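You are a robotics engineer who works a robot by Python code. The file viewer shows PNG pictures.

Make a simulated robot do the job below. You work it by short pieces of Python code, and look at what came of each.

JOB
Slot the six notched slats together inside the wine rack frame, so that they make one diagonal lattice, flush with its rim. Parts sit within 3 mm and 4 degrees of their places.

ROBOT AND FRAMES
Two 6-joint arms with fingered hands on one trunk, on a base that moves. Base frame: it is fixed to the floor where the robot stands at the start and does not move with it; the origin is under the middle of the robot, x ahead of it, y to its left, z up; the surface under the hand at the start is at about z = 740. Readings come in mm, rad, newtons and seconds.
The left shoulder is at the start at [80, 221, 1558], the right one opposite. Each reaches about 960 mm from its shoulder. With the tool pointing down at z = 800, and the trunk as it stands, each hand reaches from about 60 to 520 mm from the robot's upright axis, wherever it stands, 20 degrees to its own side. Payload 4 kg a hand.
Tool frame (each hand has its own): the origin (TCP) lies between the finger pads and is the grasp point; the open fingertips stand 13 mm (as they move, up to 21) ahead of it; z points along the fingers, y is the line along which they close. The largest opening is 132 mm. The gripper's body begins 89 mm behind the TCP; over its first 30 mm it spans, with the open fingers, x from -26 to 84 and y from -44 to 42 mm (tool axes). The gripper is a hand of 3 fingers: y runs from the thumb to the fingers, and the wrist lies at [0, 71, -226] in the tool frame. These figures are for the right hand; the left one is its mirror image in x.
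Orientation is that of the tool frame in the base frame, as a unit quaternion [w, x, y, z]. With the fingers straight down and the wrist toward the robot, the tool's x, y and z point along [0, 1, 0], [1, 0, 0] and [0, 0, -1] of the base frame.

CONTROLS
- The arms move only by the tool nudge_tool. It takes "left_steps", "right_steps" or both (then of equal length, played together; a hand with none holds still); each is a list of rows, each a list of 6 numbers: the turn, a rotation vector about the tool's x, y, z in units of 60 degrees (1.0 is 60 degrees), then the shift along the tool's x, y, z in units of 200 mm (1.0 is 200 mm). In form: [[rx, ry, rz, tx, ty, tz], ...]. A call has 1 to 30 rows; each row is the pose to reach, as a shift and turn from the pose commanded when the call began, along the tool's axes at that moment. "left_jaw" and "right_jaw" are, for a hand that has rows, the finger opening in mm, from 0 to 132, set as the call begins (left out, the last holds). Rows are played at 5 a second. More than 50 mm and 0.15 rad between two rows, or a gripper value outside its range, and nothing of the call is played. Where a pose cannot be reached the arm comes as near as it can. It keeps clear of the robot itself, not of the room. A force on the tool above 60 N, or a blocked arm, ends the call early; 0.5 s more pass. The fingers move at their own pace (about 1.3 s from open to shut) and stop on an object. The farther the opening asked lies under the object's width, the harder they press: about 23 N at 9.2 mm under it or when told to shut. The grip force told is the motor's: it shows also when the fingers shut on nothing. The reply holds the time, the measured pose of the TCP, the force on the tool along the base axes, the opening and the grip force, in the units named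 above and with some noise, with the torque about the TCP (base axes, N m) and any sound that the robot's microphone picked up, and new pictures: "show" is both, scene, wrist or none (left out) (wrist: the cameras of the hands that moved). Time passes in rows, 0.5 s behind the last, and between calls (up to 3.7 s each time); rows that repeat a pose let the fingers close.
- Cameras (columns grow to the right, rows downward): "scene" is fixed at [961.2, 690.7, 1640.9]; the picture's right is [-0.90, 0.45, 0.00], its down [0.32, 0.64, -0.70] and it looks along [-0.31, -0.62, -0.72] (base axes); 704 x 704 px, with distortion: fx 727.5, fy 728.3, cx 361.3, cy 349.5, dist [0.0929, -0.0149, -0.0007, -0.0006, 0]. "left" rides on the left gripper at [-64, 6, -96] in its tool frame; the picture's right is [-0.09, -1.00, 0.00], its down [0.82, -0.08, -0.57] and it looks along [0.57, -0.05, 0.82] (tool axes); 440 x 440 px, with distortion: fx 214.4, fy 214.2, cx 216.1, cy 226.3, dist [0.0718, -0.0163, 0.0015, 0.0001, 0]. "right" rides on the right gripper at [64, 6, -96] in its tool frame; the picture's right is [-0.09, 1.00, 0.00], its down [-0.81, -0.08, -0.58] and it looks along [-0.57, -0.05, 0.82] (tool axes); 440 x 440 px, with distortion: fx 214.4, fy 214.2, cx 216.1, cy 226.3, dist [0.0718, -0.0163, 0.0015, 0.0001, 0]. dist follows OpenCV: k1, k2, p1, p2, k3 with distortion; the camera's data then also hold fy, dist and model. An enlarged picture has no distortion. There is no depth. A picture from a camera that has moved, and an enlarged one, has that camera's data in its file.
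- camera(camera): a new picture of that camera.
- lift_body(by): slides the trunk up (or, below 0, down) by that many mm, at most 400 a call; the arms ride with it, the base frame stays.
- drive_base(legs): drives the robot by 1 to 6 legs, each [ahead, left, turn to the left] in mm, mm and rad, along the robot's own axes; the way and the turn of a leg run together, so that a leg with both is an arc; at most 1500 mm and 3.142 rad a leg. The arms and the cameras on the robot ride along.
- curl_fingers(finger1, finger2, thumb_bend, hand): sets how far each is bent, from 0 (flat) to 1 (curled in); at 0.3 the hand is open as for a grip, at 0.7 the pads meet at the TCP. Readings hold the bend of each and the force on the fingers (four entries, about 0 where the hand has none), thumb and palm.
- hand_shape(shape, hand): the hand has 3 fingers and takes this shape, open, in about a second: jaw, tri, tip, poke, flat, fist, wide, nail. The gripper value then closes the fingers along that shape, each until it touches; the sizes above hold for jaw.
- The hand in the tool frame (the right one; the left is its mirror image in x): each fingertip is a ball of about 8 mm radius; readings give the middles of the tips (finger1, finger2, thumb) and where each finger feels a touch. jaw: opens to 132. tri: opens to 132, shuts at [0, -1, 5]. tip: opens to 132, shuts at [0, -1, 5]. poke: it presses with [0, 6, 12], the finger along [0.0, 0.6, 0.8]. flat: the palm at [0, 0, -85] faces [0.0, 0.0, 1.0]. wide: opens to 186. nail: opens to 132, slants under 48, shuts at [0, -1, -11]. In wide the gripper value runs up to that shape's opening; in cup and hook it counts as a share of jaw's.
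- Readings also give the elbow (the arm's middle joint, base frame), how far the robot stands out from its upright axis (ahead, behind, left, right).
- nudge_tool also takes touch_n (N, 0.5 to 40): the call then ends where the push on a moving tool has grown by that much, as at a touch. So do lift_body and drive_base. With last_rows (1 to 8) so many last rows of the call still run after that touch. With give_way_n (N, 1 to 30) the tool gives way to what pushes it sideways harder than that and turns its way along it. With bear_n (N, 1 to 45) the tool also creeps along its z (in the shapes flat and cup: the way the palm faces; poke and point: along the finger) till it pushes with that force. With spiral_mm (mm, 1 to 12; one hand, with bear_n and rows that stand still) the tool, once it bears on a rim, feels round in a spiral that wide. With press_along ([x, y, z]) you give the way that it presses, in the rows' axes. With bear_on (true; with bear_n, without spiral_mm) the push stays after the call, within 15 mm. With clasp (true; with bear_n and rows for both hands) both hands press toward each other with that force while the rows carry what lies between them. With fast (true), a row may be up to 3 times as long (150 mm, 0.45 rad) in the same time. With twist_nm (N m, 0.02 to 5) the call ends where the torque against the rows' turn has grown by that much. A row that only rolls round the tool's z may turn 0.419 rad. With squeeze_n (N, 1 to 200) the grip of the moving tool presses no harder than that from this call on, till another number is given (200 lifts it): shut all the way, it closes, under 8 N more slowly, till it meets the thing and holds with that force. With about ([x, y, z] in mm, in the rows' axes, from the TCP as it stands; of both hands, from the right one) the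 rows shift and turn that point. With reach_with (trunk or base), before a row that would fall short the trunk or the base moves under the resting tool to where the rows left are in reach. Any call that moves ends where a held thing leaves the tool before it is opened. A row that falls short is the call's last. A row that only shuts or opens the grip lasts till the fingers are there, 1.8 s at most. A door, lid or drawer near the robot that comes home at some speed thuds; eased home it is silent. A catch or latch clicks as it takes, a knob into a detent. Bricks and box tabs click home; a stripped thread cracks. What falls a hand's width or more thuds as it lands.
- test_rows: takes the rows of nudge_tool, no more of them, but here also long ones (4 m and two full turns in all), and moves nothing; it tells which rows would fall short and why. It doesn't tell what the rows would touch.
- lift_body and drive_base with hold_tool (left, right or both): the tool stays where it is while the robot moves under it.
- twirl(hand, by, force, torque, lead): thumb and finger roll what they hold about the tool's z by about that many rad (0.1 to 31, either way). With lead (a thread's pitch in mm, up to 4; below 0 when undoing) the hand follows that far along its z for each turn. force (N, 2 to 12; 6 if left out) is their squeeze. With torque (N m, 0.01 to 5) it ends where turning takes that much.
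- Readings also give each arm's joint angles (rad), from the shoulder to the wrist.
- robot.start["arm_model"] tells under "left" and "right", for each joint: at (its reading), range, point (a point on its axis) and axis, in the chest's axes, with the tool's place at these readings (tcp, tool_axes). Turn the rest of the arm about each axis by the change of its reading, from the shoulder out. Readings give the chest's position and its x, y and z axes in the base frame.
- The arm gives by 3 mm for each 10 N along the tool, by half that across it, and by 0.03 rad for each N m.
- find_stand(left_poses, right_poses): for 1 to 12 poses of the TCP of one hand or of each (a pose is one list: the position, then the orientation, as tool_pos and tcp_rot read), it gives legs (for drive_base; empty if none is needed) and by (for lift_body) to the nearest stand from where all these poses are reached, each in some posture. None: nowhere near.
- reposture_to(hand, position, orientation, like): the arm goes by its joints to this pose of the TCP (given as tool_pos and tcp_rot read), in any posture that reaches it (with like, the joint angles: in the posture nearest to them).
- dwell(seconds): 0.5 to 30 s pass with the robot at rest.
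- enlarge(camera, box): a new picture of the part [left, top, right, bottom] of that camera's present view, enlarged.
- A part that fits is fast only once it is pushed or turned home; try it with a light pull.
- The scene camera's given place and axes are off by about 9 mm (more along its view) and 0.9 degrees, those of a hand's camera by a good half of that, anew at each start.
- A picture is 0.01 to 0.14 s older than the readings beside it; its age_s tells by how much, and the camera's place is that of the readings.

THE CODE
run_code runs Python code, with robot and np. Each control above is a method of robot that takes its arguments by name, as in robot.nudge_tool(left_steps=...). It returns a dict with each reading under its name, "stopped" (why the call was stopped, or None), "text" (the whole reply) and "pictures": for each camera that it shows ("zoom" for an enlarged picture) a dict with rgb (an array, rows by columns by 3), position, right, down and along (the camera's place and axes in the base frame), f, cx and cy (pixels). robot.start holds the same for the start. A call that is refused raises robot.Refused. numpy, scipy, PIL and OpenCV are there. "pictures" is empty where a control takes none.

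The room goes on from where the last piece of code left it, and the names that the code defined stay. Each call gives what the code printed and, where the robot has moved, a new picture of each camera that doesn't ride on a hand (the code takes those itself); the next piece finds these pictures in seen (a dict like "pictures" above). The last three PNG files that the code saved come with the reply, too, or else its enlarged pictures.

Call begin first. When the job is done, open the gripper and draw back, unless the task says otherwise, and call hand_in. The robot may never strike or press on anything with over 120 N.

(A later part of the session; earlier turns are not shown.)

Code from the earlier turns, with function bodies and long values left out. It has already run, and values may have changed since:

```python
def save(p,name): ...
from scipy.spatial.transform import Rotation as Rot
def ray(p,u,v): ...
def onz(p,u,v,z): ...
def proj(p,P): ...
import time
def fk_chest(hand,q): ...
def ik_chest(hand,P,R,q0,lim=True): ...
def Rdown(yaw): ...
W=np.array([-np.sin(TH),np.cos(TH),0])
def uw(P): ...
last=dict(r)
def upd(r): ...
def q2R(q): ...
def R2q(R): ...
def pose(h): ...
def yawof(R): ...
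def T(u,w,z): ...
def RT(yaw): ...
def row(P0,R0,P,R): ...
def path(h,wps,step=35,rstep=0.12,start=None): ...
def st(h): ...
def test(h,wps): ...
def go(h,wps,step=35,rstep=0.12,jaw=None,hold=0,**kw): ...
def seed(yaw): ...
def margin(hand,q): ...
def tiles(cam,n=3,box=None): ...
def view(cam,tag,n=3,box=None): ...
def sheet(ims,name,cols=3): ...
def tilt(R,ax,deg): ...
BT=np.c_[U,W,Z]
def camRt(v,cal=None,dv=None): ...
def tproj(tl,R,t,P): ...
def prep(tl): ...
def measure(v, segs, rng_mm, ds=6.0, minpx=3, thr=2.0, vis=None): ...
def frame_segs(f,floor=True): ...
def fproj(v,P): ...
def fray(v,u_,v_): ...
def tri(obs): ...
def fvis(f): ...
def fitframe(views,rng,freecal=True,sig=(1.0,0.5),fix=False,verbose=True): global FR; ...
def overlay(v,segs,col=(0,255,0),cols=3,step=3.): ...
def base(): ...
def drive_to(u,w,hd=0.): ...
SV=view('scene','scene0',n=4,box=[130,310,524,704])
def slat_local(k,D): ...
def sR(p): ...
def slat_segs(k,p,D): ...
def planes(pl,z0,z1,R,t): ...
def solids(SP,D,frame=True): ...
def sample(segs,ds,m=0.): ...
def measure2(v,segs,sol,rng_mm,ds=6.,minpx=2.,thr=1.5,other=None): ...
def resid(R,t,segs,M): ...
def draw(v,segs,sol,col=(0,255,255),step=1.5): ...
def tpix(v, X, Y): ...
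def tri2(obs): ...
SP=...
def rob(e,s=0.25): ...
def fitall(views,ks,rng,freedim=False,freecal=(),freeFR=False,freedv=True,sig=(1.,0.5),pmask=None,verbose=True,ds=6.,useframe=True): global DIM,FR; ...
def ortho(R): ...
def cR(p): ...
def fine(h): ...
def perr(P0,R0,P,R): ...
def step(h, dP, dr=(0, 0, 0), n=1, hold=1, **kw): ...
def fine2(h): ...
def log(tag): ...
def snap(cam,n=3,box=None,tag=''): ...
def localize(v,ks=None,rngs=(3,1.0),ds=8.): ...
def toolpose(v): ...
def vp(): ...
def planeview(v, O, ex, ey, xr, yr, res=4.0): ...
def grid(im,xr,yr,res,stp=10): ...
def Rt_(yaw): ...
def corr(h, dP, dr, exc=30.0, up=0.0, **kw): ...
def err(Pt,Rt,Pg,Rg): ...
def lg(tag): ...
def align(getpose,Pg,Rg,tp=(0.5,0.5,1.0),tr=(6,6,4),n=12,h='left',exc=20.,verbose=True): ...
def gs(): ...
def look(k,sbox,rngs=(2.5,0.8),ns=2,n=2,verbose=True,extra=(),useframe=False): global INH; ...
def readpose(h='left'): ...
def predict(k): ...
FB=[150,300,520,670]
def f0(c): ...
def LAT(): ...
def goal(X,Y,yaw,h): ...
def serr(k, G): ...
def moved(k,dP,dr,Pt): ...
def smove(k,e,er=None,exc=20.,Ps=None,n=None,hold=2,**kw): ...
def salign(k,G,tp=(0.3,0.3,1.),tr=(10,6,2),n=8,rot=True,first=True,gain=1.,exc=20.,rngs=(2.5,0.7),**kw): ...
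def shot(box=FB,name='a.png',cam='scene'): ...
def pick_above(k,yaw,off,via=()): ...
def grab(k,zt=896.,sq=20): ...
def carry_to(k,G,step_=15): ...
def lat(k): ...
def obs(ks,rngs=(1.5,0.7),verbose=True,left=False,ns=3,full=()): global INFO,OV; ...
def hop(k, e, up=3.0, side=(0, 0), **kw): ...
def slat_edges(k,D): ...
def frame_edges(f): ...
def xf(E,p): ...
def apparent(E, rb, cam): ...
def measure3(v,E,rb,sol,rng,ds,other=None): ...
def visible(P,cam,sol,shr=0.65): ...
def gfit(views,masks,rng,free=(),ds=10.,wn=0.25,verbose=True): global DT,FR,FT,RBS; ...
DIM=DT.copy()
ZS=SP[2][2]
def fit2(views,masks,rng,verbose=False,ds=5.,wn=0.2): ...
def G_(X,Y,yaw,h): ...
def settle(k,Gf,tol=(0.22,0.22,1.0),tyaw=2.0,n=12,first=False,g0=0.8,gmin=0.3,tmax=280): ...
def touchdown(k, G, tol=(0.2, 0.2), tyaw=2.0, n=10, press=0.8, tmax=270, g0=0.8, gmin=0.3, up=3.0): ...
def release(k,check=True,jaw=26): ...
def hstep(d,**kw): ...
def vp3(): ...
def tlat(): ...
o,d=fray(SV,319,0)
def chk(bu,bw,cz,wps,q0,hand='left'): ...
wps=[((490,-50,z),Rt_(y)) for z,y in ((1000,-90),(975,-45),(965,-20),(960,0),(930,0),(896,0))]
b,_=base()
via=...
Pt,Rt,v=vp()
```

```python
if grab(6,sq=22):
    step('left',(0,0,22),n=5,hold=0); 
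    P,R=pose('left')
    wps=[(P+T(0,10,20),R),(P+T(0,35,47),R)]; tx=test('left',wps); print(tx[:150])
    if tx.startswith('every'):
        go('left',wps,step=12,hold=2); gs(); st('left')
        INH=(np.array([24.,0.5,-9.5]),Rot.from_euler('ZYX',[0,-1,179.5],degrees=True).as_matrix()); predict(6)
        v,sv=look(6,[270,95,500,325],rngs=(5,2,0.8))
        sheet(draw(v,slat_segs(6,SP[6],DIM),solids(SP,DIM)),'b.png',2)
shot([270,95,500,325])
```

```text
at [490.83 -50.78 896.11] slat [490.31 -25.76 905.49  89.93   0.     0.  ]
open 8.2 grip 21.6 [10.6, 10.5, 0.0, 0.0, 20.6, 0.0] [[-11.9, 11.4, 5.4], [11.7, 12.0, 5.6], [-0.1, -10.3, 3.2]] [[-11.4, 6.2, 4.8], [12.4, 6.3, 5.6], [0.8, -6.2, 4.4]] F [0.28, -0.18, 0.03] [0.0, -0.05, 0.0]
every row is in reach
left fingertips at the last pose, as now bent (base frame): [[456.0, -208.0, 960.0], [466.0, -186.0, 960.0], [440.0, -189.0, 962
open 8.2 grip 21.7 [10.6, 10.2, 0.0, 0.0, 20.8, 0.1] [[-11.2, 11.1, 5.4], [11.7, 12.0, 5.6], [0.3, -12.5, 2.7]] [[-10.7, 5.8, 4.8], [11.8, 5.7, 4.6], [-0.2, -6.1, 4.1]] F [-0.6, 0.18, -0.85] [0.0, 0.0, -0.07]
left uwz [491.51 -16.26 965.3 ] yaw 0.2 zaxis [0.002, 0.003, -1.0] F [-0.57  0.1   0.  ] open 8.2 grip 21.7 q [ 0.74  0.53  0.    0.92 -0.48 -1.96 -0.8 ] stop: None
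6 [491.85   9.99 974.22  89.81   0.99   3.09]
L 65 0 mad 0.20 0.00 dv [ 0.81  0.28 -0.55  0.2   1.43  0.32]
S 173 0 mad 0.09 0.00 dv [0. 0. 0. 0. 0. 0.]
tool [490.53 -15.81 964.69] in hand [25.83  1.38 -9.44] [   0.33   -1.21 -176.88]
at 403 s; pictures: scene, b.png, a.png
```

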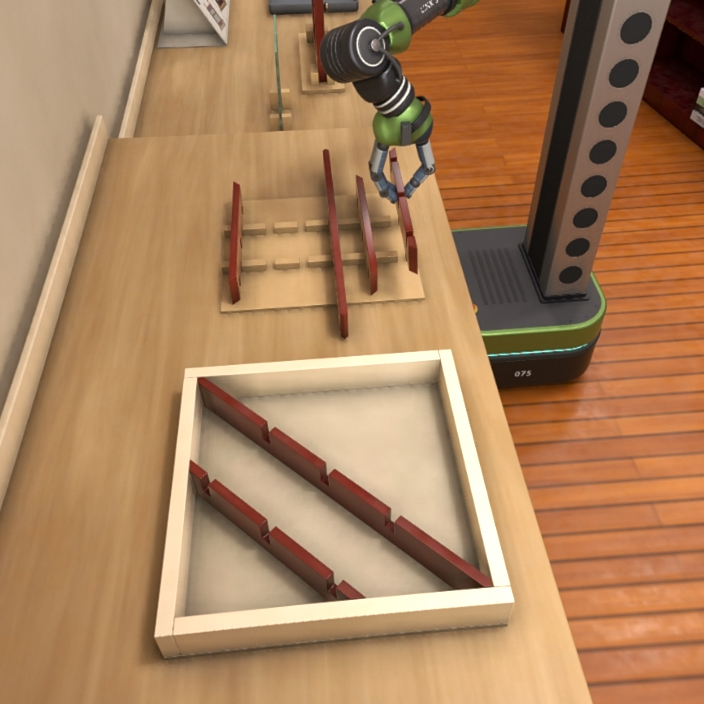

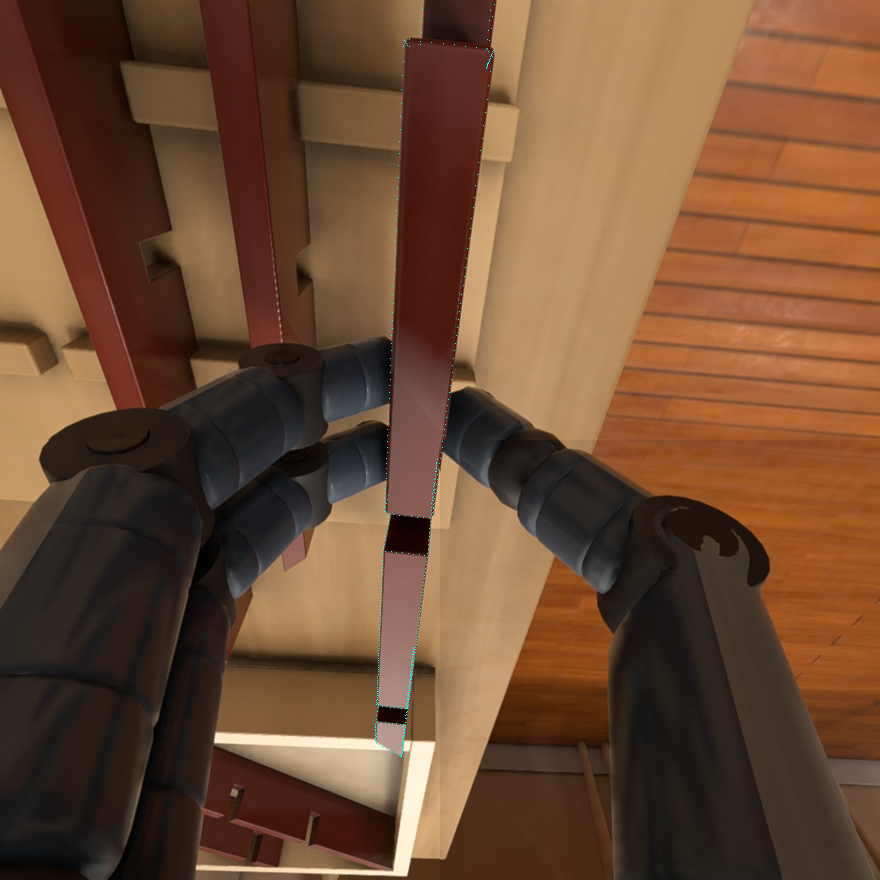

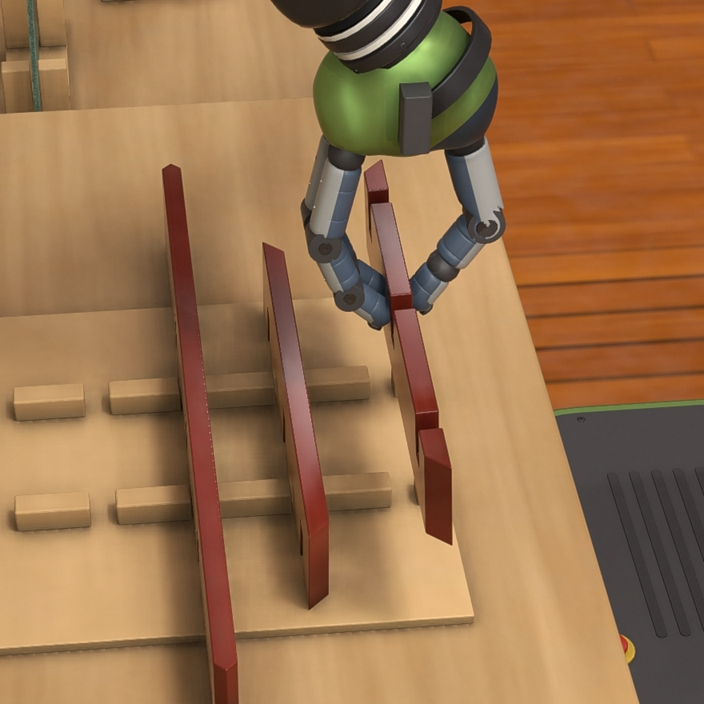

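```python
via=[(T(495,-15,980),RT(-30)),(T(500,-50,1005),RT(-70)),(T(560,-250,1035),RT(-110)),(T(620,-370,1042),RT(-135))]
tx=test('left',via); print(tx[:150])
if tx.startswith('every'):
    go('left',via,step=18,rstep=0.07,hold=1); st('left')
    drive_to(40,230); upd(robot.lift_body(by=-40)); st('left'); st('right')
    carry_to(6,G_(0,96,180,70))
    obs([6],rngs=(5,2.5,0.7),left=True); print(serr(6,G_(0,96,180,58))[:2])
shot()
```

```text
every row is in reach
left fingertips at the last pose, as now bent (base frame): [[426.0, -563.0, 1037.0], [435.0, -585.0, 1037.0], [452.0, -564.0, 1
left uwz [ 618.28 -370.39 1041.9 ] yaw -135.3 zaxis [0.004, 0.001, -1.0] F [-0.27  0.43  0.1 ] open 8.1 grip 22.0 q [-0.06  0.12  0.    1.75 -0.51 -1.37 -2.32] stop: None
base (array([ 32.99, 217.01]), np.float64(0.018882466048795066)) None
left uwz [ 579.46  471.37 1001.9 ] yaw -134.1 zaxis [0.004, 0.001, -1.0] F [ 0.43  0.27 -1.2 ] open 7.9 grip 22.3 q [-0.06  0.12  0.    1.74 -0.51 -1.38 -2.32] stop: None
right uwz [ 564.45  199.01 1063.3 ] yaw 161.0 zaxis [0.109, 0.324, -0.94] F [ 0.1   0.57 -0.4 ] open 186.2 grip 0.1 q [-0.39  0.07  0.    1.96 -0.25 -1.29 -2.3 ] stop: None
left uwz [555.26 425.15 966.5 ] yaw -134.7 zaxis [-0.019, -0.051, -0.999] F [-0.6  -0.66 -0.1 ] open 7.9 grip 22.2 q [-0.14  0.07  0.    1.71 -0.5  -1.36 -2.21] stop: None
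S 2:226/0.03 3:147/0.02 6:144/0.03 0:223/0.02 | R 2:27/0.04 3:120/0.06 6:111/0.05 0:210/0.02 | L 2:140/0.04 3:40/0.04 6:68/0.08 0:91/0.02
  slat 2 [-0.14 -0.25  0.   -0.46]
  slat 3 [  -0.01 -100.26    0.      1.42]
  slat 6 [ 0.06 94.78 68.89  2.38]
(array([ -0.06,   1.22, -10.89]), array([-28.67,  12.82,  -2.56]))
at 420 s; pictures: scene, a.png
```

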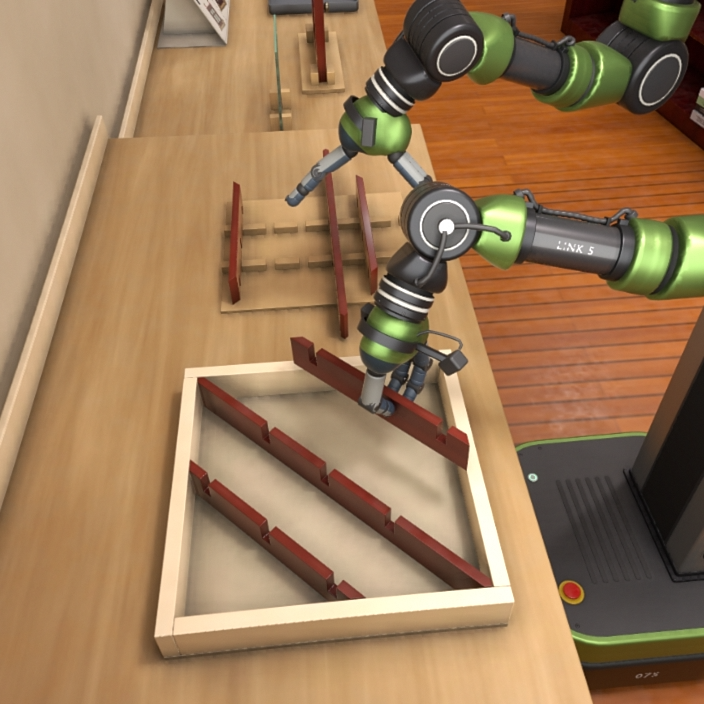

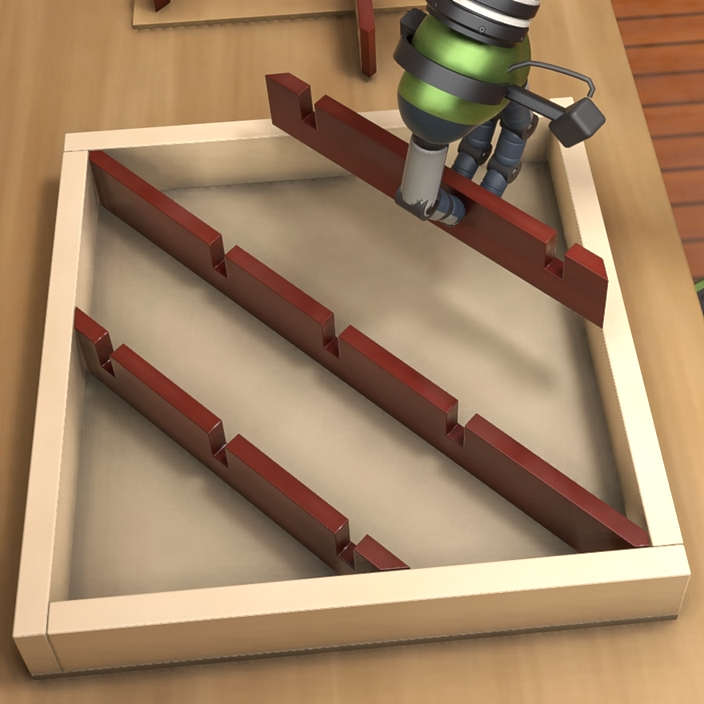

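```python
e,er,Ps=serr(6,G_(0,93,180,60)); smove(6,e,er,Ps=Ps)
obs([6],rngs=(3,1.5,0.7),verbose=False); e,er,Ps=serr(6,G_(0,93,180,5)); print(e,er)
r=smove(6,e,n=16,touch_n=3); gs()
if not r['stopped']:
    ok=salign(6,G_(0,93,180,5),tp=(1.2,1.5,1.5),tr=(12,7,1.3),n=9,rngs=(3,1.5,0.7)); print(ok,INFO)
shot()
```

```text
[ -1.05  -1.18 -55.38] [-7.62  2.58  3.42]
open 7.9 grip 22.3 [10.3, 10.6, 0.0, 0.0, 21.1, 0.0] [[-11.2, 11.1, 5.4], [11.6, 10.9, 5.0], [0.7, -11.3, 3.9]] [[-11.5, 6.4, 4.3], [12.3, 5.1, 4.6], [-0.4, -5.8, 4.4]] F [0.07, 0.25, -1.26] [0.0, -0.02, -0.02]
  0 e [1.87 0.12 0.25] er [-2.56  1.34  0.29] F [0.07, 0.25, -1.26] t 425.5
  1 e [-0.22 -1.26 -0.38] er [-3.35  2.04  0.74] F [-0.21, -0.22, -0.98] t 426.3
True ['S 2:226/0.03 3:147/0.02 6:142/0.07 0:227/0.02', 'R 2:175/0.08 3:157/0.11 6:121/0.06 0:204/0.02']
at 426 s; pictures: scene, a.png
```

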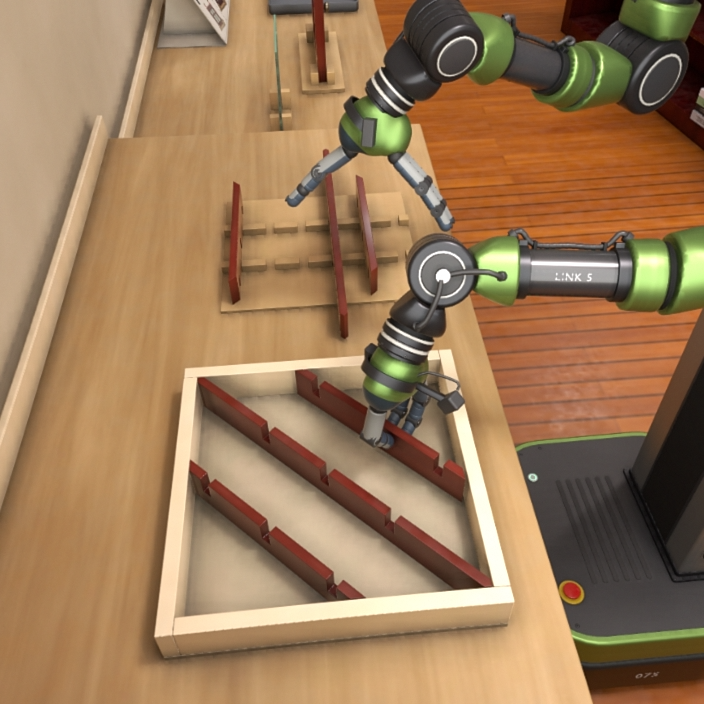

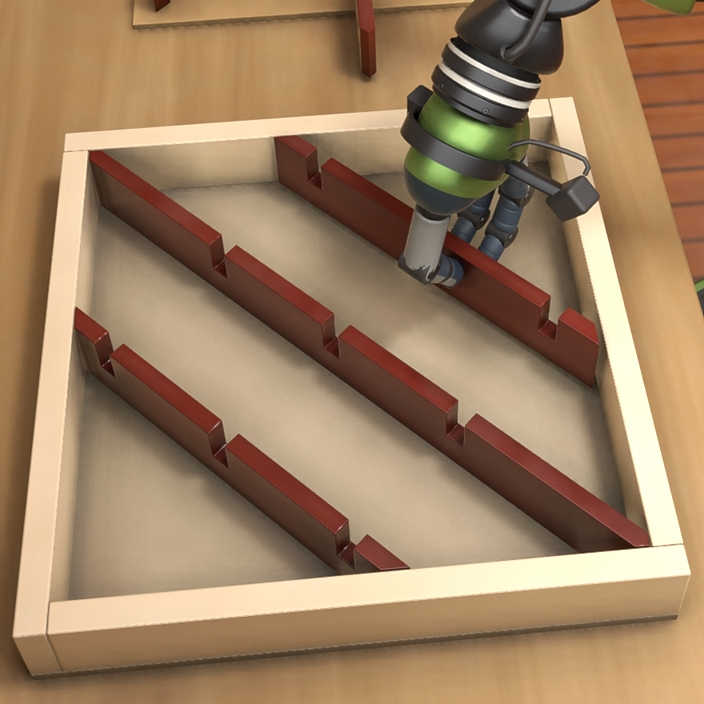

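```python
G6=G_(-0.07,99.8,180,0)
e,er,_=serr(6,G6); smove(6,(e[0]*0.5,e[1]+0.4,e[2]+3),n=2); smove(6,(0,0,-3.8),n=2,hold=4)
ok=touchdown(6,G6,tol=(0.22,0.22),tyaw=2.3,up=3.,g0=0.7,gmin=0.25,n=12); print(ok,INFO); shot()
```

```text
0 e [-0.64 -0.1  -0.11] er [-1.32 -0.43  0.95] Fz 0.23
  1 e [ 0.39  0.29 -0.11] er [-1.06 -0.52  0.51] Fz 1.21
  2 e [-0.35  0.68 -0.11] er [-0.45 -0.58  0.46] Fz 1.91
  3 e [-0.42  0.19 -0.11] er [ 0.46 -0.58  0.18] Fz 2.06
  4 e [-0.89  0.22 -0.11] er [-0.69 -0.42 -0.6 ] Fz 0.18
  5 e [-0.84  0.16 -0.11] er [-0.95 -0.43 -2.9 ] Fz 0.31
  6 e [-0.31  0.32 -0.15] er [-8.71 -0.43 -7.72] Fz 1.95
  7 e [ 0.33  0.99 -0.11] er [-0.76 -0.45 -7.1 ] Fz 1.93
  8 e [ 0.11  0.29 -0.12] er [-0.45 -0.51 -6.84] Fz -0.4
  9 e [-0.23  0.3  -0.11] er [-0.26 -0.4  -5.64] Fz 0.94
  10 e [-0.44  0.34 -0.14] er [ 5.59 -0.58 -4.59] Fz 0.78
  11 e [ 0.4   0.06 -0.12] er [ 1.58 -0.57 -4.26] Fz 1.76
False ['S 2:226/0.03 3:147/0.02 6:140/0.02 0:222/0.02', 'R 2:168/0.08 3:157/0.10 6:113/0.04 0:201/0.02']
at 449 s; pictures: scene, a.png
```

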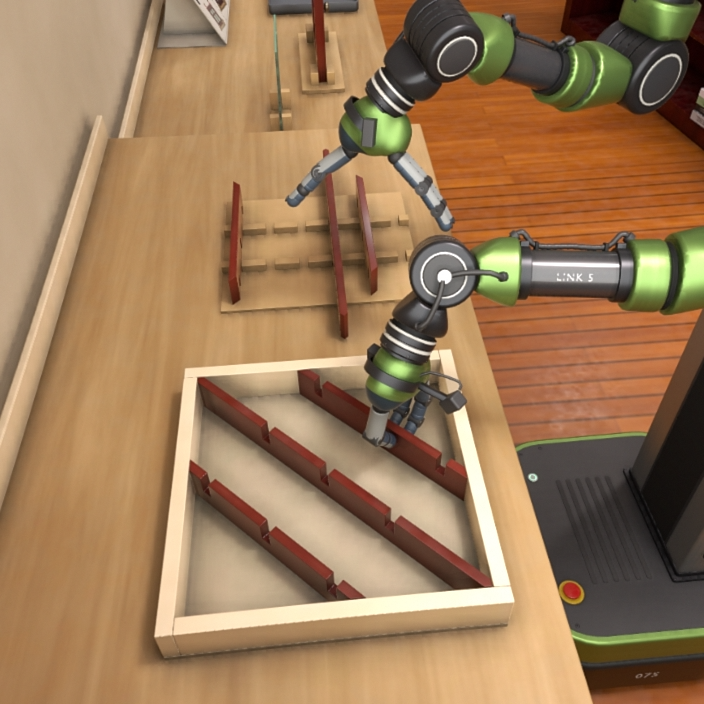

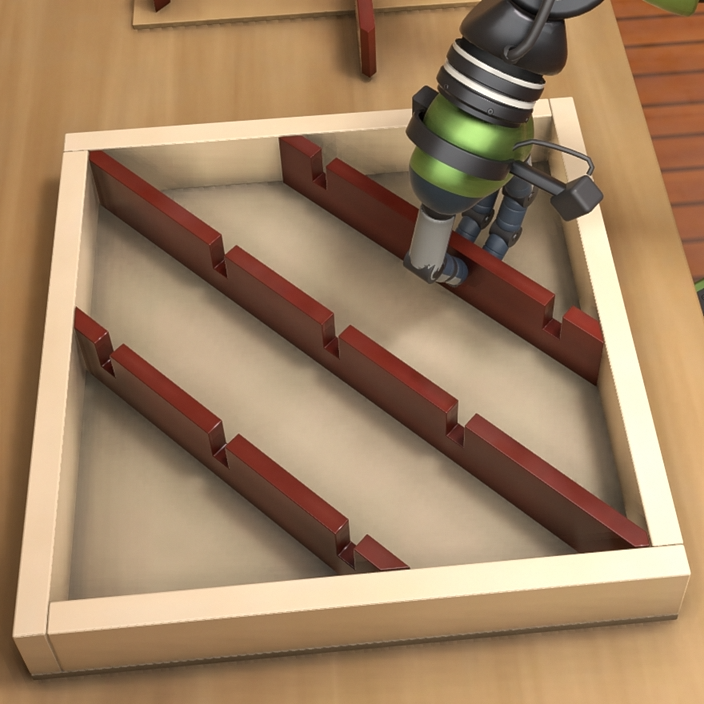

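```python
def resquare(k,X,Y,yaw,inb):
    smove(k,(0,0,3),n=1,hold=0); smove(k,(0,inb,2),n=2)
    ok=salign(k,G_(X,Y+inb,yaw,4.5),tp=(1.5,2,1.5),tr=(14,8,1.3),n=8,rngs=(3,1.5,0.7))
    if ok:
        e,er,_=serr(k,G_(X,Y,yaw,0)); smove(k,(e[0]*0.5,(e[1]+inb)*0.5-inb,e[2]+3),n=2); smove(k,(0,0,-3.8),n=2,hold=4)
    return ok
print(resquare(6,-0.07,99.8,180,-6)); shot()
```

```text
0 e [-0.21 -0.33  0.59] er [ 0.61 -6.19 -2.02] F [0.4, 0.43, -0.98] t 451.1
  1 e [ 0.65  0.1  -0.35] er [-1.35 -3.34 -0.75] F [0.03, -0.07, -1.14] t 452.4
True
at 455 s; pictures: scene, a.png
```

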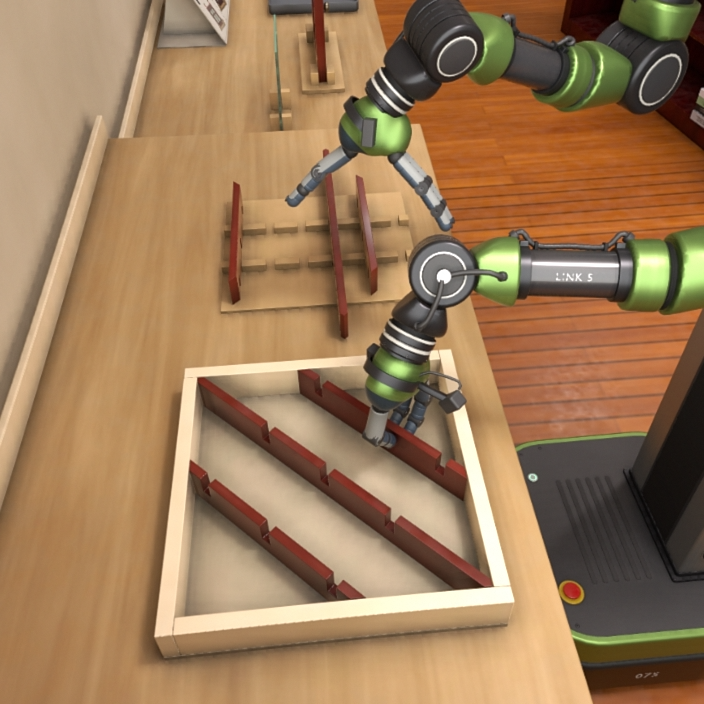

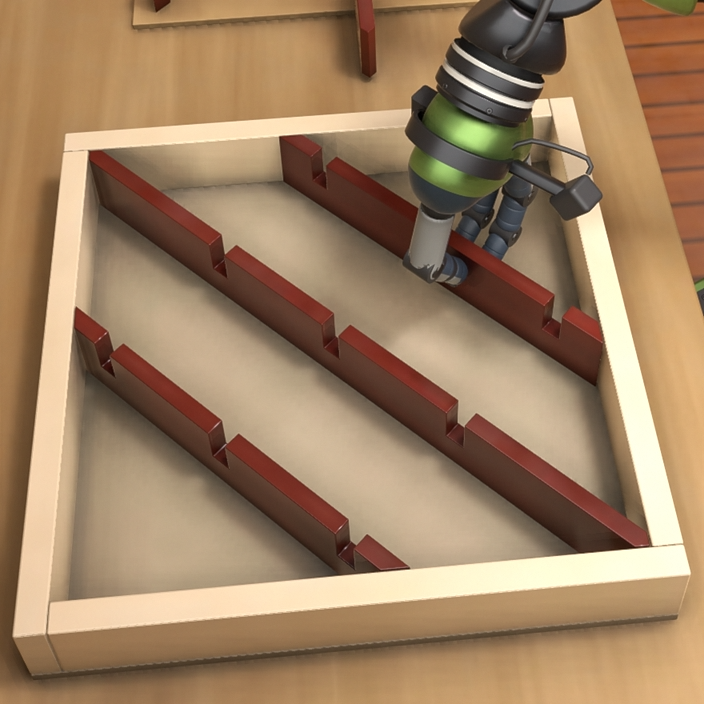

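```python
ok=touchdown(6,G6,tol=(0.26,0.26),tyaw=2.5,up=3.,g0=0.6,gmin=0.3,n=12); print(ok,INFO); shot()
```

```text
0 e [ 0.66 -0.05 -0.29] er [ 1.26 -1.86 -0.43] Fz -0.9
  1 e [ 0.34  0.67 -0.12] er [-0.69 -0.52 -0.62] Fz 1.51
  2 e [ 0.13  0.25 -0.13] er [-4.32 -0.46  4.08] Fz 3.38
  3 e [-0.46 -0.6  -0.13] er [-5.1  -0.49  4.88] Fz 1.08
  4 e [-0.07  0.07 -0.14] er [-4.93 -0.39  8.12] Fz 0.76
  5 e [-0.05 -0.29 -0.12] er [-3.41 -0.42  5.29] Fz -0.5
  6 e [ 0.35  0.48 -0.14] er [-5.71 -0.48  7.39] Fz -0.52
  7 e [ 0.51  0.05 -0.08] er [ 1.02 -0.42  3.18] Fz 1.18
  8 e [ 0.12  0.03 -0.11] er [-0.38 -0.55  3.29] Fz 2.31
  9 e [-0.4   1.04 -0.13] er [-4.21 -0.54  6.27] Fz 1.78
  10 e [-0.29  0.45 -0.11] er [ 0.36 -0.51  4.8 ] Fz 2.01
  11 e [-0.6  -0.01 -0.13] er [ 3.45 -0.51  3.4 ] Fz 1.78
  12 e [-0.25 -0.19 -0.12] er [ 1.87 -0.52  4.74] Fz -0.45
False ['S 2:226/0.03 3:147/0.02 6:146/0.02 0:222/0.02', 'R 2:170/0.08 3:158/0.12 6:118/0.05 0:198/0.02']
at 477 s; pictures: scene, a.png
```

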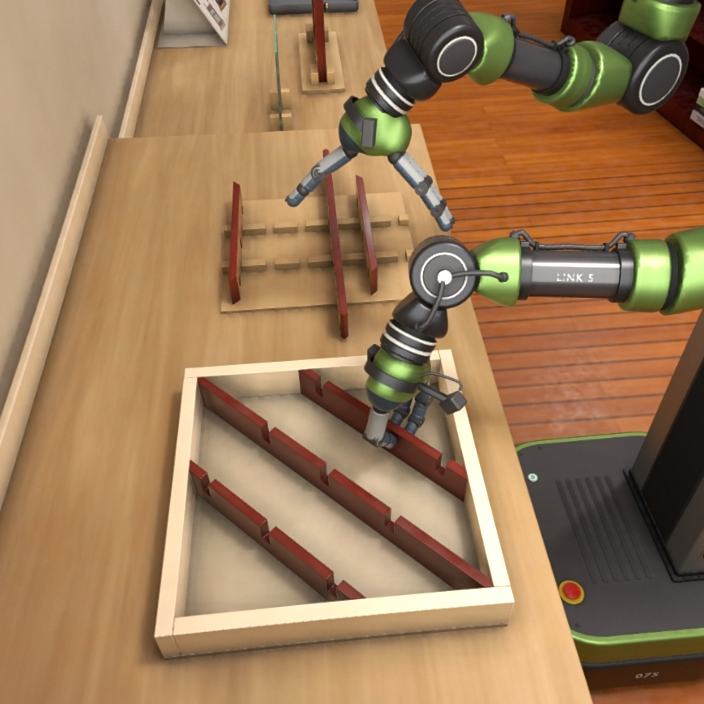

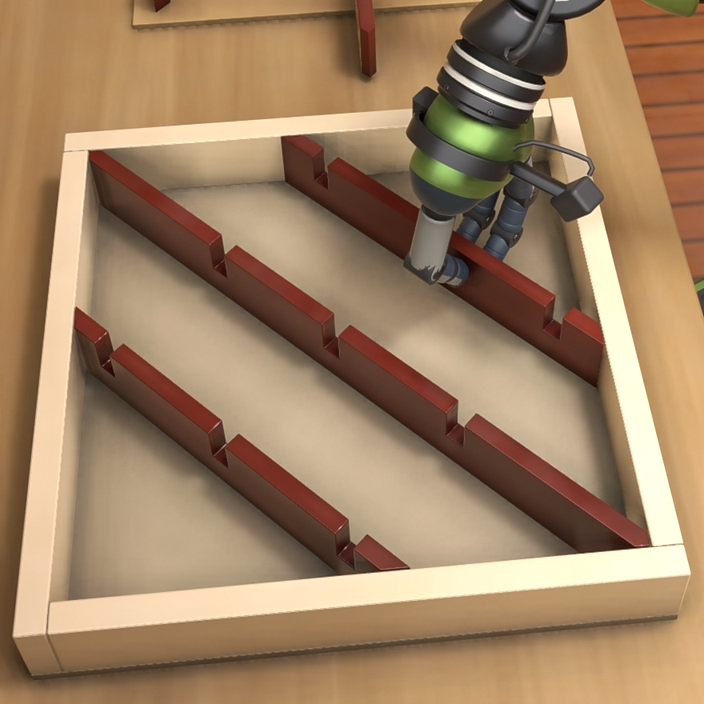

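```python
def touchdown(k,G,tolX=0.27,tolY=0.38,n=12,press=1.0,tmax=270,g=0.35,up=3.):
    t0=time.time(); bad=0
    for i in range(n+1):
        obs([k],rngs=(2.,0.7),verbose=False); e,er,Ps=serr(k,G); F=last.get('left_mean force',[0,0,0])
        print(' ',i,'e',e,'er',er,'Fz',F[2])
        if abs(e[0])<tolX and abs(e[1])+abs(er[2])*0.1<tolY and e[2]>-0.3 and abs(er[1])<2.5: return True
        if i==n or time.time()-t0>tmax: return False
        dz=float(np.clip(min(e[2]+0.12,0)*0.8+(F[2]-press)*0.25,-1.2,0.8)); dyaw=np.clip(er[2]*0.35,-2,2) if abs(er[2])>3 else 0
        P0,R0=pose('left'); d=LAT()@np.array([e[0]*g,e[1]*g,dz]); R1=Rot.from_rotvec([0,0,dyaw*1e-3]).as_matrix()@R0
        rows=[row(P0,R0,P0+[0,0,up],R0)]+[row(P0,R0,P0+BT@d+[0,0,up],R1)]*2+[row(P0,R0,P0+BT@d+[0,0,up/2],R1)]+[row(P0,R0,P0+BT@d,R1)]*5
        r=upd(robot.nudge_tool(left_steps=rows))
        if r['stopped']: print(r['stopped']); return False
ok=touchdown(6,G6); print(ok,INFO); shot()
```

```text
0 e [-0.25 -0.19 -0.12] er [ 1.84 -0.5   4.75] Fz -0.45
  1 e [-0.17 -0.59 -0.11] er [-0.02 -0.51  3.12] Fz 1.64
  2 e [ 0.44 -0.51 -0.13] er [ 3.78 -0.51 -0.38] Fz 0.84
  3 e [ 0.68  0.04 -0.1 ] er [ 0.16 -0.53  1.89] Fz 3.91
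  4 e [-0.24 -0.58 -0.12] er [-2.89 -0.47  1.39] Fz 0.51
  5 e [-0.18 -0.01 -0.11] er [-0.36 -0.55  2.64] Fz 0.24
True ['S 2:226/0.03 3:147/0.02 6:146/0.03 0:221/0.02', 'R 2:169/0.08 3:157/0.11 6:117/0.04 0:198/0.02']
at 487 s; pictures: scene, a.png
```

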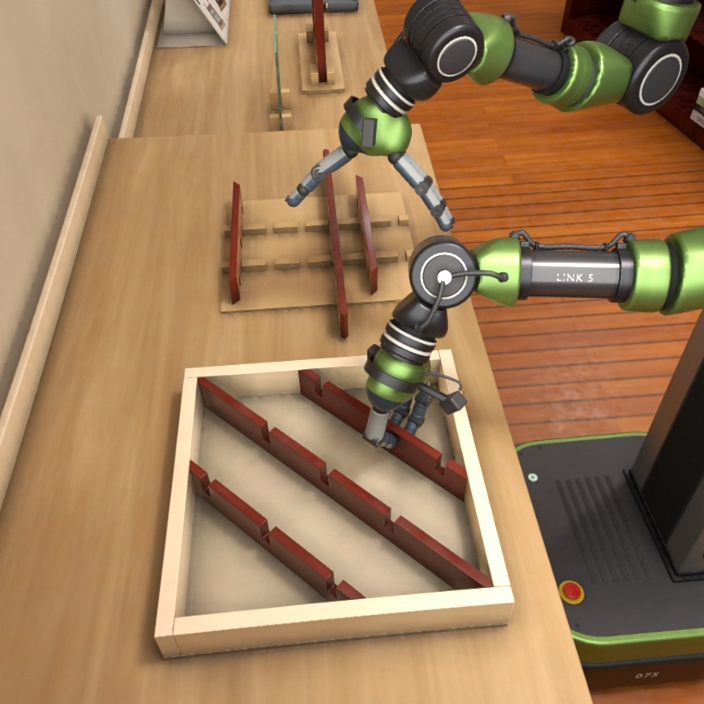

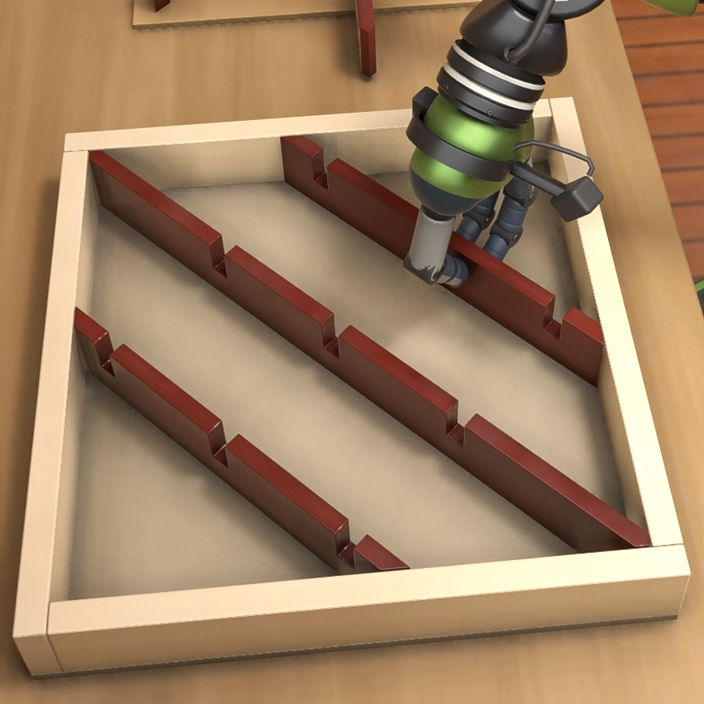

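```python
release(6,check=False)
PLACED=[2,3,6]; SP[6][2]=ZS; SP[6][4:]=0
hstep((0,0,35),n=5,hold=0)
go('left',[(T(560,440,990),RT(-130)),(T(610,470,1070),tilt(RT(-125),'y',-22))],hold=3); st('left')
OV=[snap('scene',3,FB,'S'),snap('right',4,[78,76,374,298],'R'),snap('left',4,None,'L')]
for v in OV[1:]: localize(v,rngs=(4,2))
for rg in (1.5,0.7): fit2(OV,{j:[1,1,0,1,0,0] for j in PLACED},rg,verbose=True)
for j in PLACED: print(j,lat(j))
fit2(OV[2:],{j:[1,1,0,1,0,0] for j in PLACED},0.7,verbose=True)
for j in PLACED: print(j,lat(j))
save(OV[2]['full'],'b.png'); shot()
```

```text
open 25.0 grip 0.2 [0.1, 0.0, 0.0, 0.0, 0.0, 0.1] [[-11.6, 21.5, 5.4], [11.8, 21.6, 5.1], [0.1, -21.8, 5.7]] [[-11.0, 5.7, 5.0], [11.7, 5.3, 5.0], [0.2, -5.9, 4.6]] F [-0.25, 0.01, 0.32] [-0.02, 0.01, 0.01]
S 2:226/0.03 3:147/0.02 6:144/0.02 0:221/0.02 | R 2:165/0.08 3:153/0.11 6:117/0.05 0:197/0.03
  slat 2 [-0.13 -0.26  0.   -0.32]
  slat 3 [  -0.04 -100.25    0.      1.47]
  slat 6 [ 0.05 99.82  0.1  -2.61]
[569.98 403.31 907.5  -45.2   -0.03  -0.03]
left uwz [ 609.73  471.87 1072.4 ] yaw -124.7 zaxis [-0.304, 0.22, -0.927] F [-0.72 -0.07 -1.1 ] open 25.0 grip 0.0 q [-0.16  0.45  0.    1.44 -0.81 -1.75 -2.38] stop: None
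S 2:219/0.03 3:147/0.05 6:143/0.08 0:236/0.03 | R 2:187/0.07 3:146/0.09 6:114/0.06 0:223/0.03 | L 2:184/0.30 3:123/0.05 6:82/0.08 0:208/0.03
S 2:226/0.03 3:148/0.04 6:150/0.06 0:237/0.03 | R 2:204/0.06 3:168/0.09 6:127/0.07 0:224/0.03 | L 2:199/0.29 3:134/0.04 6:86/0.07 0:209/0.03
2 [-0.14 -0.26  0.   -0.53]
3 [  -0.05 -100.24    0.      1.58]
6 [ 0.06 99.79  0.   -2.58]
L 2:199/0.27 3:135/0.05 6:86/0.08 0:209/0.01
2 [-0.37 -0.31  0.   -1.41]
3 [  -0.17 -100.23    0.      1.57]
6 [-0.35 99.76  0.   -3.71]
at 496 s; pictures: scene, b.png, a.png
```

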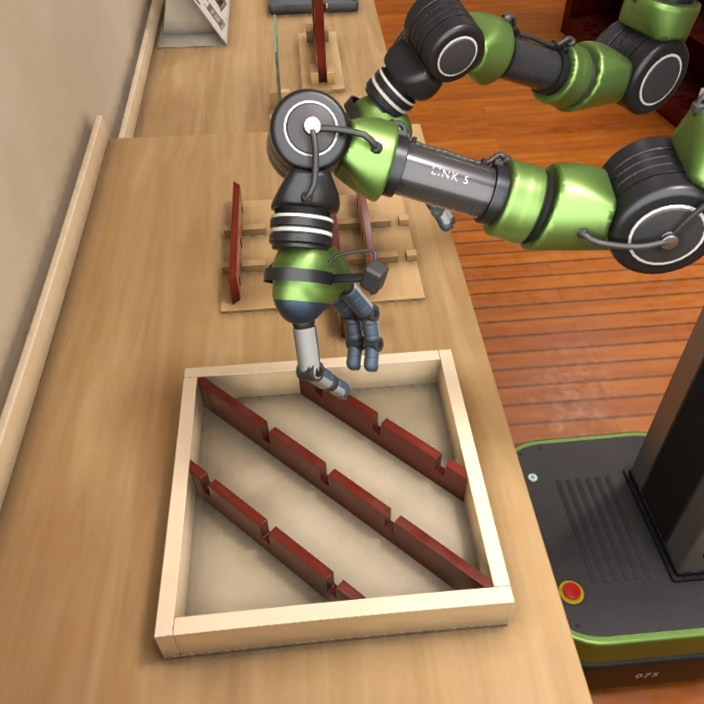

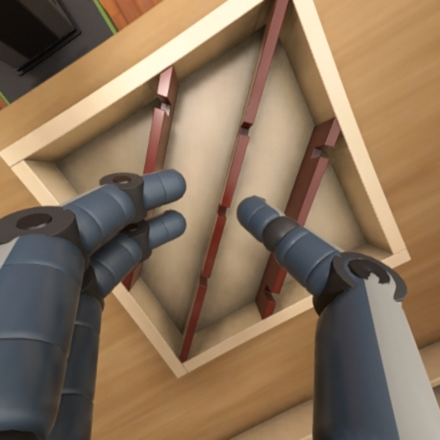

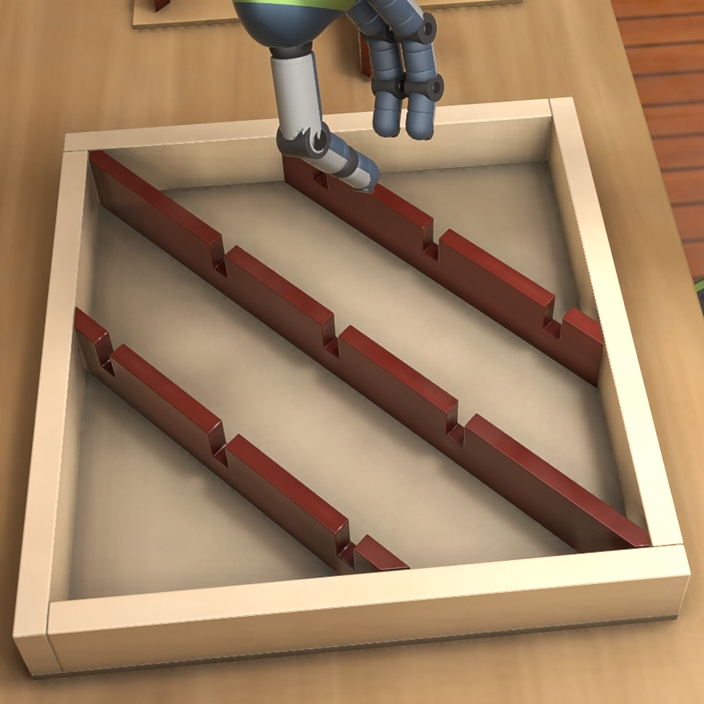

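```python
for j,n in zip(PLACED,range(3)): pass
fit2(OV,{j:[1,1,0,1,0,0] for j in PLACED},0.7)
go('left',[(T(600,470,1020),RT(-120))],hold=1)
upd(robot.lift_body(by=45))
drive_to(40,-440); st('left'); st('right'); b,hd=base(); cz=last['chest position'][2]; print(cz,last['trunk travel left (down, up)'])
sh=np.array([b[0]+75,b[1]+223])
for dist,z in ((545,965),(535,965),(525,955),(555,975)):
    wps=[(T(sh[0]+dist-20,sh[1],1010),RT(-80)),(T(sh[0]+dist,sh[1],z+10),RT(-40)),(T(sh[0]+dist,sh[1],z),RT(0)),(T(sh[0]+dist,sh[1],z+10),RT(40)),(T(sh[0]+dist-20,sh[1],1010),RT(80)),(T(600,-100,1010),RT(135))]
    print(dist,z,test('left',wps)[:120],chk(b[0],b[1],cz,[(uw(P),BT.T@R) for P,R in wps],last['left_joint angles'])[0])
shot([150,0,500,350])
```

```text
base (array([  35.39, -449.97]), np.float64(-0.001117533951204952)) None
left uwz [ 610.59 -210.73 1063.2 ] yaw -121.5 zaxis [-0.002, -0.002, -1.0] F [-0.33  0.3  -0.2 ] open 25.0 grip 0.0 q [-0.09  0.22  0.    1.67 -0.61 -1.54 -2.12] stop: None
right uwz [ 568.47 -479.03 1108.5 ] yaw 160.0 zaxis [0.116, 0.322, -0.94] F [ 0.48 -0.13  0.3 ] open 186.2 grip 0.2 q [-0.39  0.06  0.    1.96 -0.25 -1.29 -2.3 ] stop: None
1579.0 [-831.0, 9.0]
545 965 left hand would fall short: row 5, 6 (row 5: joint 6 at its end (1 is at the shoulder); short by 14.0 mm and 1.85 rad; a ['0.21', '0.11', ' -- ', '0.11', '0.21', '0.58']
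535 965 left hand would fall short: row 5, 6 (row 5: joint 5 at its end (1 is at the shoulder); short by 40.0 mm and 5.288 rad;  ['0.19', '0.08', '-0.10', '0.08', '0.19', '0.58']
525 955 left hand would fall short: row 5, 6 (row 5: joint 5 at its end (1 is at the shoulder); short by 49.0 mm and 5.288 rad;  ['0.18', '0.08', '-0.01', '0.08', '0.18', '0.58']
555 975 left hand would fall short: row 5, 6 (row 5: joint 6 at its end (1 is at the shoulder); short by 11.0 mm and 1.85 rad; a ['0.23', '0.06', ' -- ', '0.06', '0.22', '0.58']
at 503 s; pictures: scene, a.png
```

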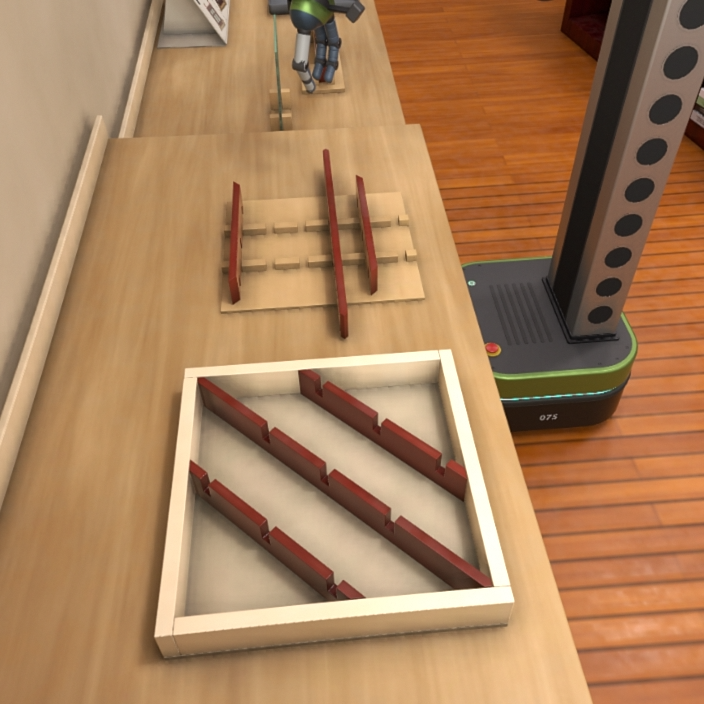

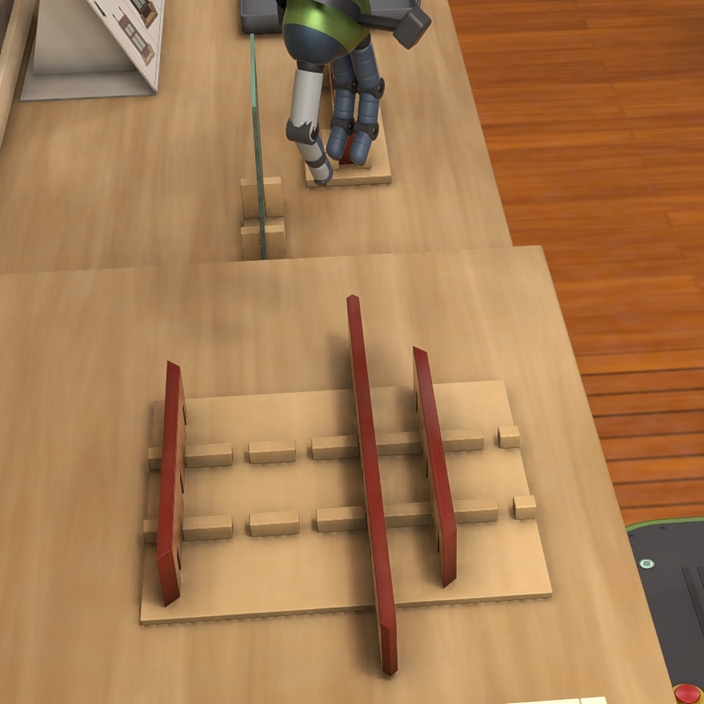

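```python
def fw(R,deg): return Rot.from_rotvec(-W*np.radians(deg)).as_matrix()@R
stages=[[(T(640,-215,1040),fw(RT(-80),12)),(T(670,-215,1020),fw(RT(-30),25))],[(T(675,-215,1020),fw(RT(0),27)),(T(670,-215,1020),fw(RT(35),25)),(T(640,-200,1030),fw(RT(80),10))],[(T(610,-100,1020),RT(135)),(T(600,-26,980),RT(180))]]
print(chk(b[0],b[1],cz,[(uw(P),BT.T@R) for s_ in stages for P,R in s_],last['left_joint angles'])[0])
for s_ in stages:
    tx=test('left',s_); print(tx[:100])
    if not tx.startswith('every'): break
    r=go('left',s_,step=25,rstep=0.11,hold=1); st('left')
    if r['stopped']: break
shot([150,0,500,350])
```

```text
['0.27', '0.12', '0.09', '0.13', '0.22', '0.57', '0.40']
every row is in reach
left fingertips at the last pose, as now bent (base frame): [[550.0, -468.0, 1
left uwz [ 669.6  -217.07 1019.5 ] yaw -32.2 zaxis [0.422, -0.005, -0.907] F [-0.34 -0.24  0.5 ] open 25.0 grip 0.0 q [-0.04  0.36  0.    1.35 -0.33 -1.9  -0.48] stop: None
every row is in reach
left fingertips at the last pose, as now bent (base frame): [[545.0, -406.0, 1
left uwz [ 639.06 -197.3  1032.  ] yaw 80.0 zaxis [0.176, 0.003, -0.984] F [-0.17  0.15  0.2 ] open 25.0 grip 0.1 q [ 0.21  0.34  0.    1.4   0.69 -1.8   1.27] stop: None
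every row is in reach
left fingertips at the last pose, as now bent (base frame): [[534.0, -225.0, 9
left uwz [599.56 -27.03 978.2 ] yaw 179.9 zaxis [0.002, 0.003, -1.0] F [-0.06 -0.67  0.6 ] open 25.0 grip 0.2 q [ 0.46  0.2   0.    1.44  0.34 -1.02  2.59] stop: None
at 516 s; pictures: scene, a.png
```

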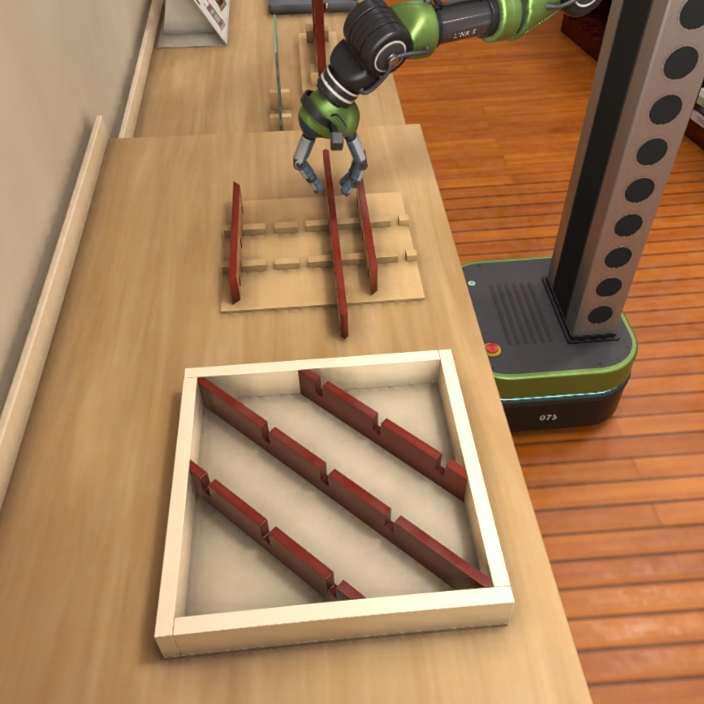

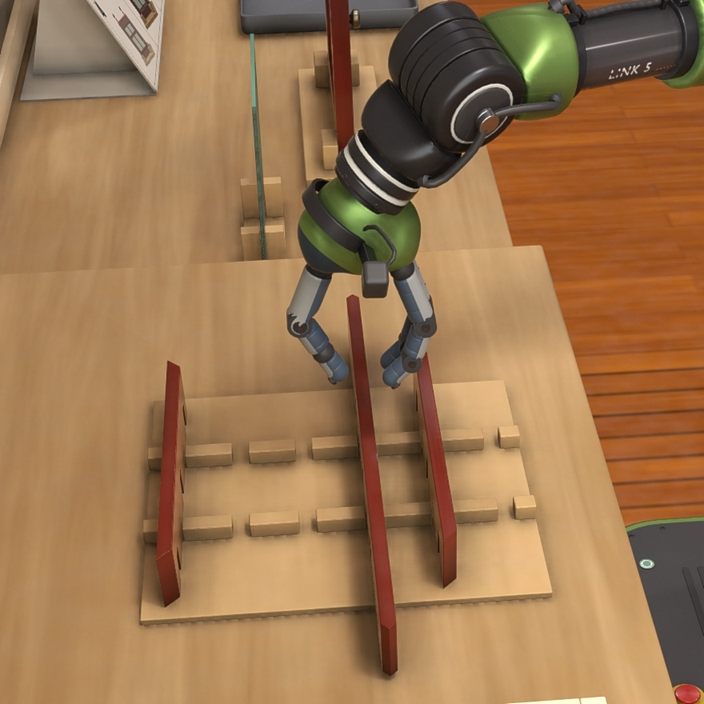

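```python
def grab(k,zt=896.,sq=22):
    Pt,Rt,v=vp(); r=step('left',(0,0,zt+0.5-Pt[2]),n=7,touch_n=4,hold=2)
    if r['stopped']: return False
    for i in range(3):
        Pt,Rt,v=vp(); print('at',Pt,'slat',SP[k][:3]); du=SP[k][0]-Pt[0]; dz=zt-Pt[2]
        if abs(du)<0.9 and abs(dz)<0.8: break
        step('left',(du*0.8,0,dz*0.8),hold=2)
    step('left',(0,0,0),hold=9,left_jaw=0,squeeze_n=sq); gs()
    return 7<last['left_opening']<13
upd(robot.lift_body(by=-40))
print(align(vp,np.array([SP[4][0]+0.3,SP[4][1],925.]),Rt_(180),tp=(0.7,1.0,1.5),tr=(7,7,5)))
if grab(4,zt=899.8):
    step('left',(0,0,22),n=5,hold=0); step('left',(0,0,70),n=5,hold=3); gs(); st('left')
    INH=(np.array([0,1,-5.7]),Rot.from_euler('ZYX',[180,0,178.5],degrees=True).as_matrix()); predict(4)
    v,sv=look(4,[220,95,450,325],rngs=(5,2,0.8))
    sheet(draw(v,slat_segs(4,SP[4],DIM),solids(SP,DIM)),'b.png',2)
shot([220,95,450,325])
```

```text
0 [  0.68   1.15 -13.61] [-3.37  3.31  1.35]
  1 [ 0.45  0.19 -0.02] [-3.21  2.49  1.95]
True
at [600.87 -26.66 900.8 ] slat [600.15 -25.87 905.47]
at [599.76 -25.69 899.42] slat [600.15 -25.87 905.47]
open 8.4 grip 22.4 [10.0, 10.6, 0.1, 0.1, 20.1, 0.0] [[-12.2, 12.6, 5.1], [12.6, 12.4, 5.4], [0.0, -10.9, 2.5]] [[-11.9, 6.4, 4.8], [11.9, 7.0, 5.2], [-0.2, -4.4, 3.5]] F [-0.24, -0.06, 0.09] [0.03, 0.04, 0.0]
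open 8.6 grip 22.2 [10.0, 10.6, 0.1, 0.0, 20.5, 0.0] [[-12.2, 12.6, 5.1], [12.6, 12.4, 5.4], [0.0, -10.9, 2.5]] [[-11.9, 6.4, 4.1], [10.3, 7.4, 4.3], [-0.3, -4.8, 4.6]] F [-0.42, -0.04, -1.33] [-0.01, 0.01, 0.01]
left uwz [597.91 -24.99 989.4 ] yaw 179.9 zaxis [0.002, 0.003, -1.0] F [-0.53  1.08 -2.2 ] open 8.6 grip 22.2 q [ 0.47  0.21  0.    1.57  0.32 -1.15  2.64] stop: None
4 [599.59 -16.4  997.54  90.24  -0.94   4.79]
L 41 0 mad 0.01 0.00 dv [ 0.11  0.12 -0.99  0.94  0.69 -0.08]
S 10 0 mad 0.19 0.00 dv [0. 0. 0. 0. 0. 0.]
tool [600.85 -24.32 989.77] in hand [-7.95  1.24 -7.75] [ 179.71    0.75 -175.07]
at 527 s; pictures: scene, b.png, a.png
```

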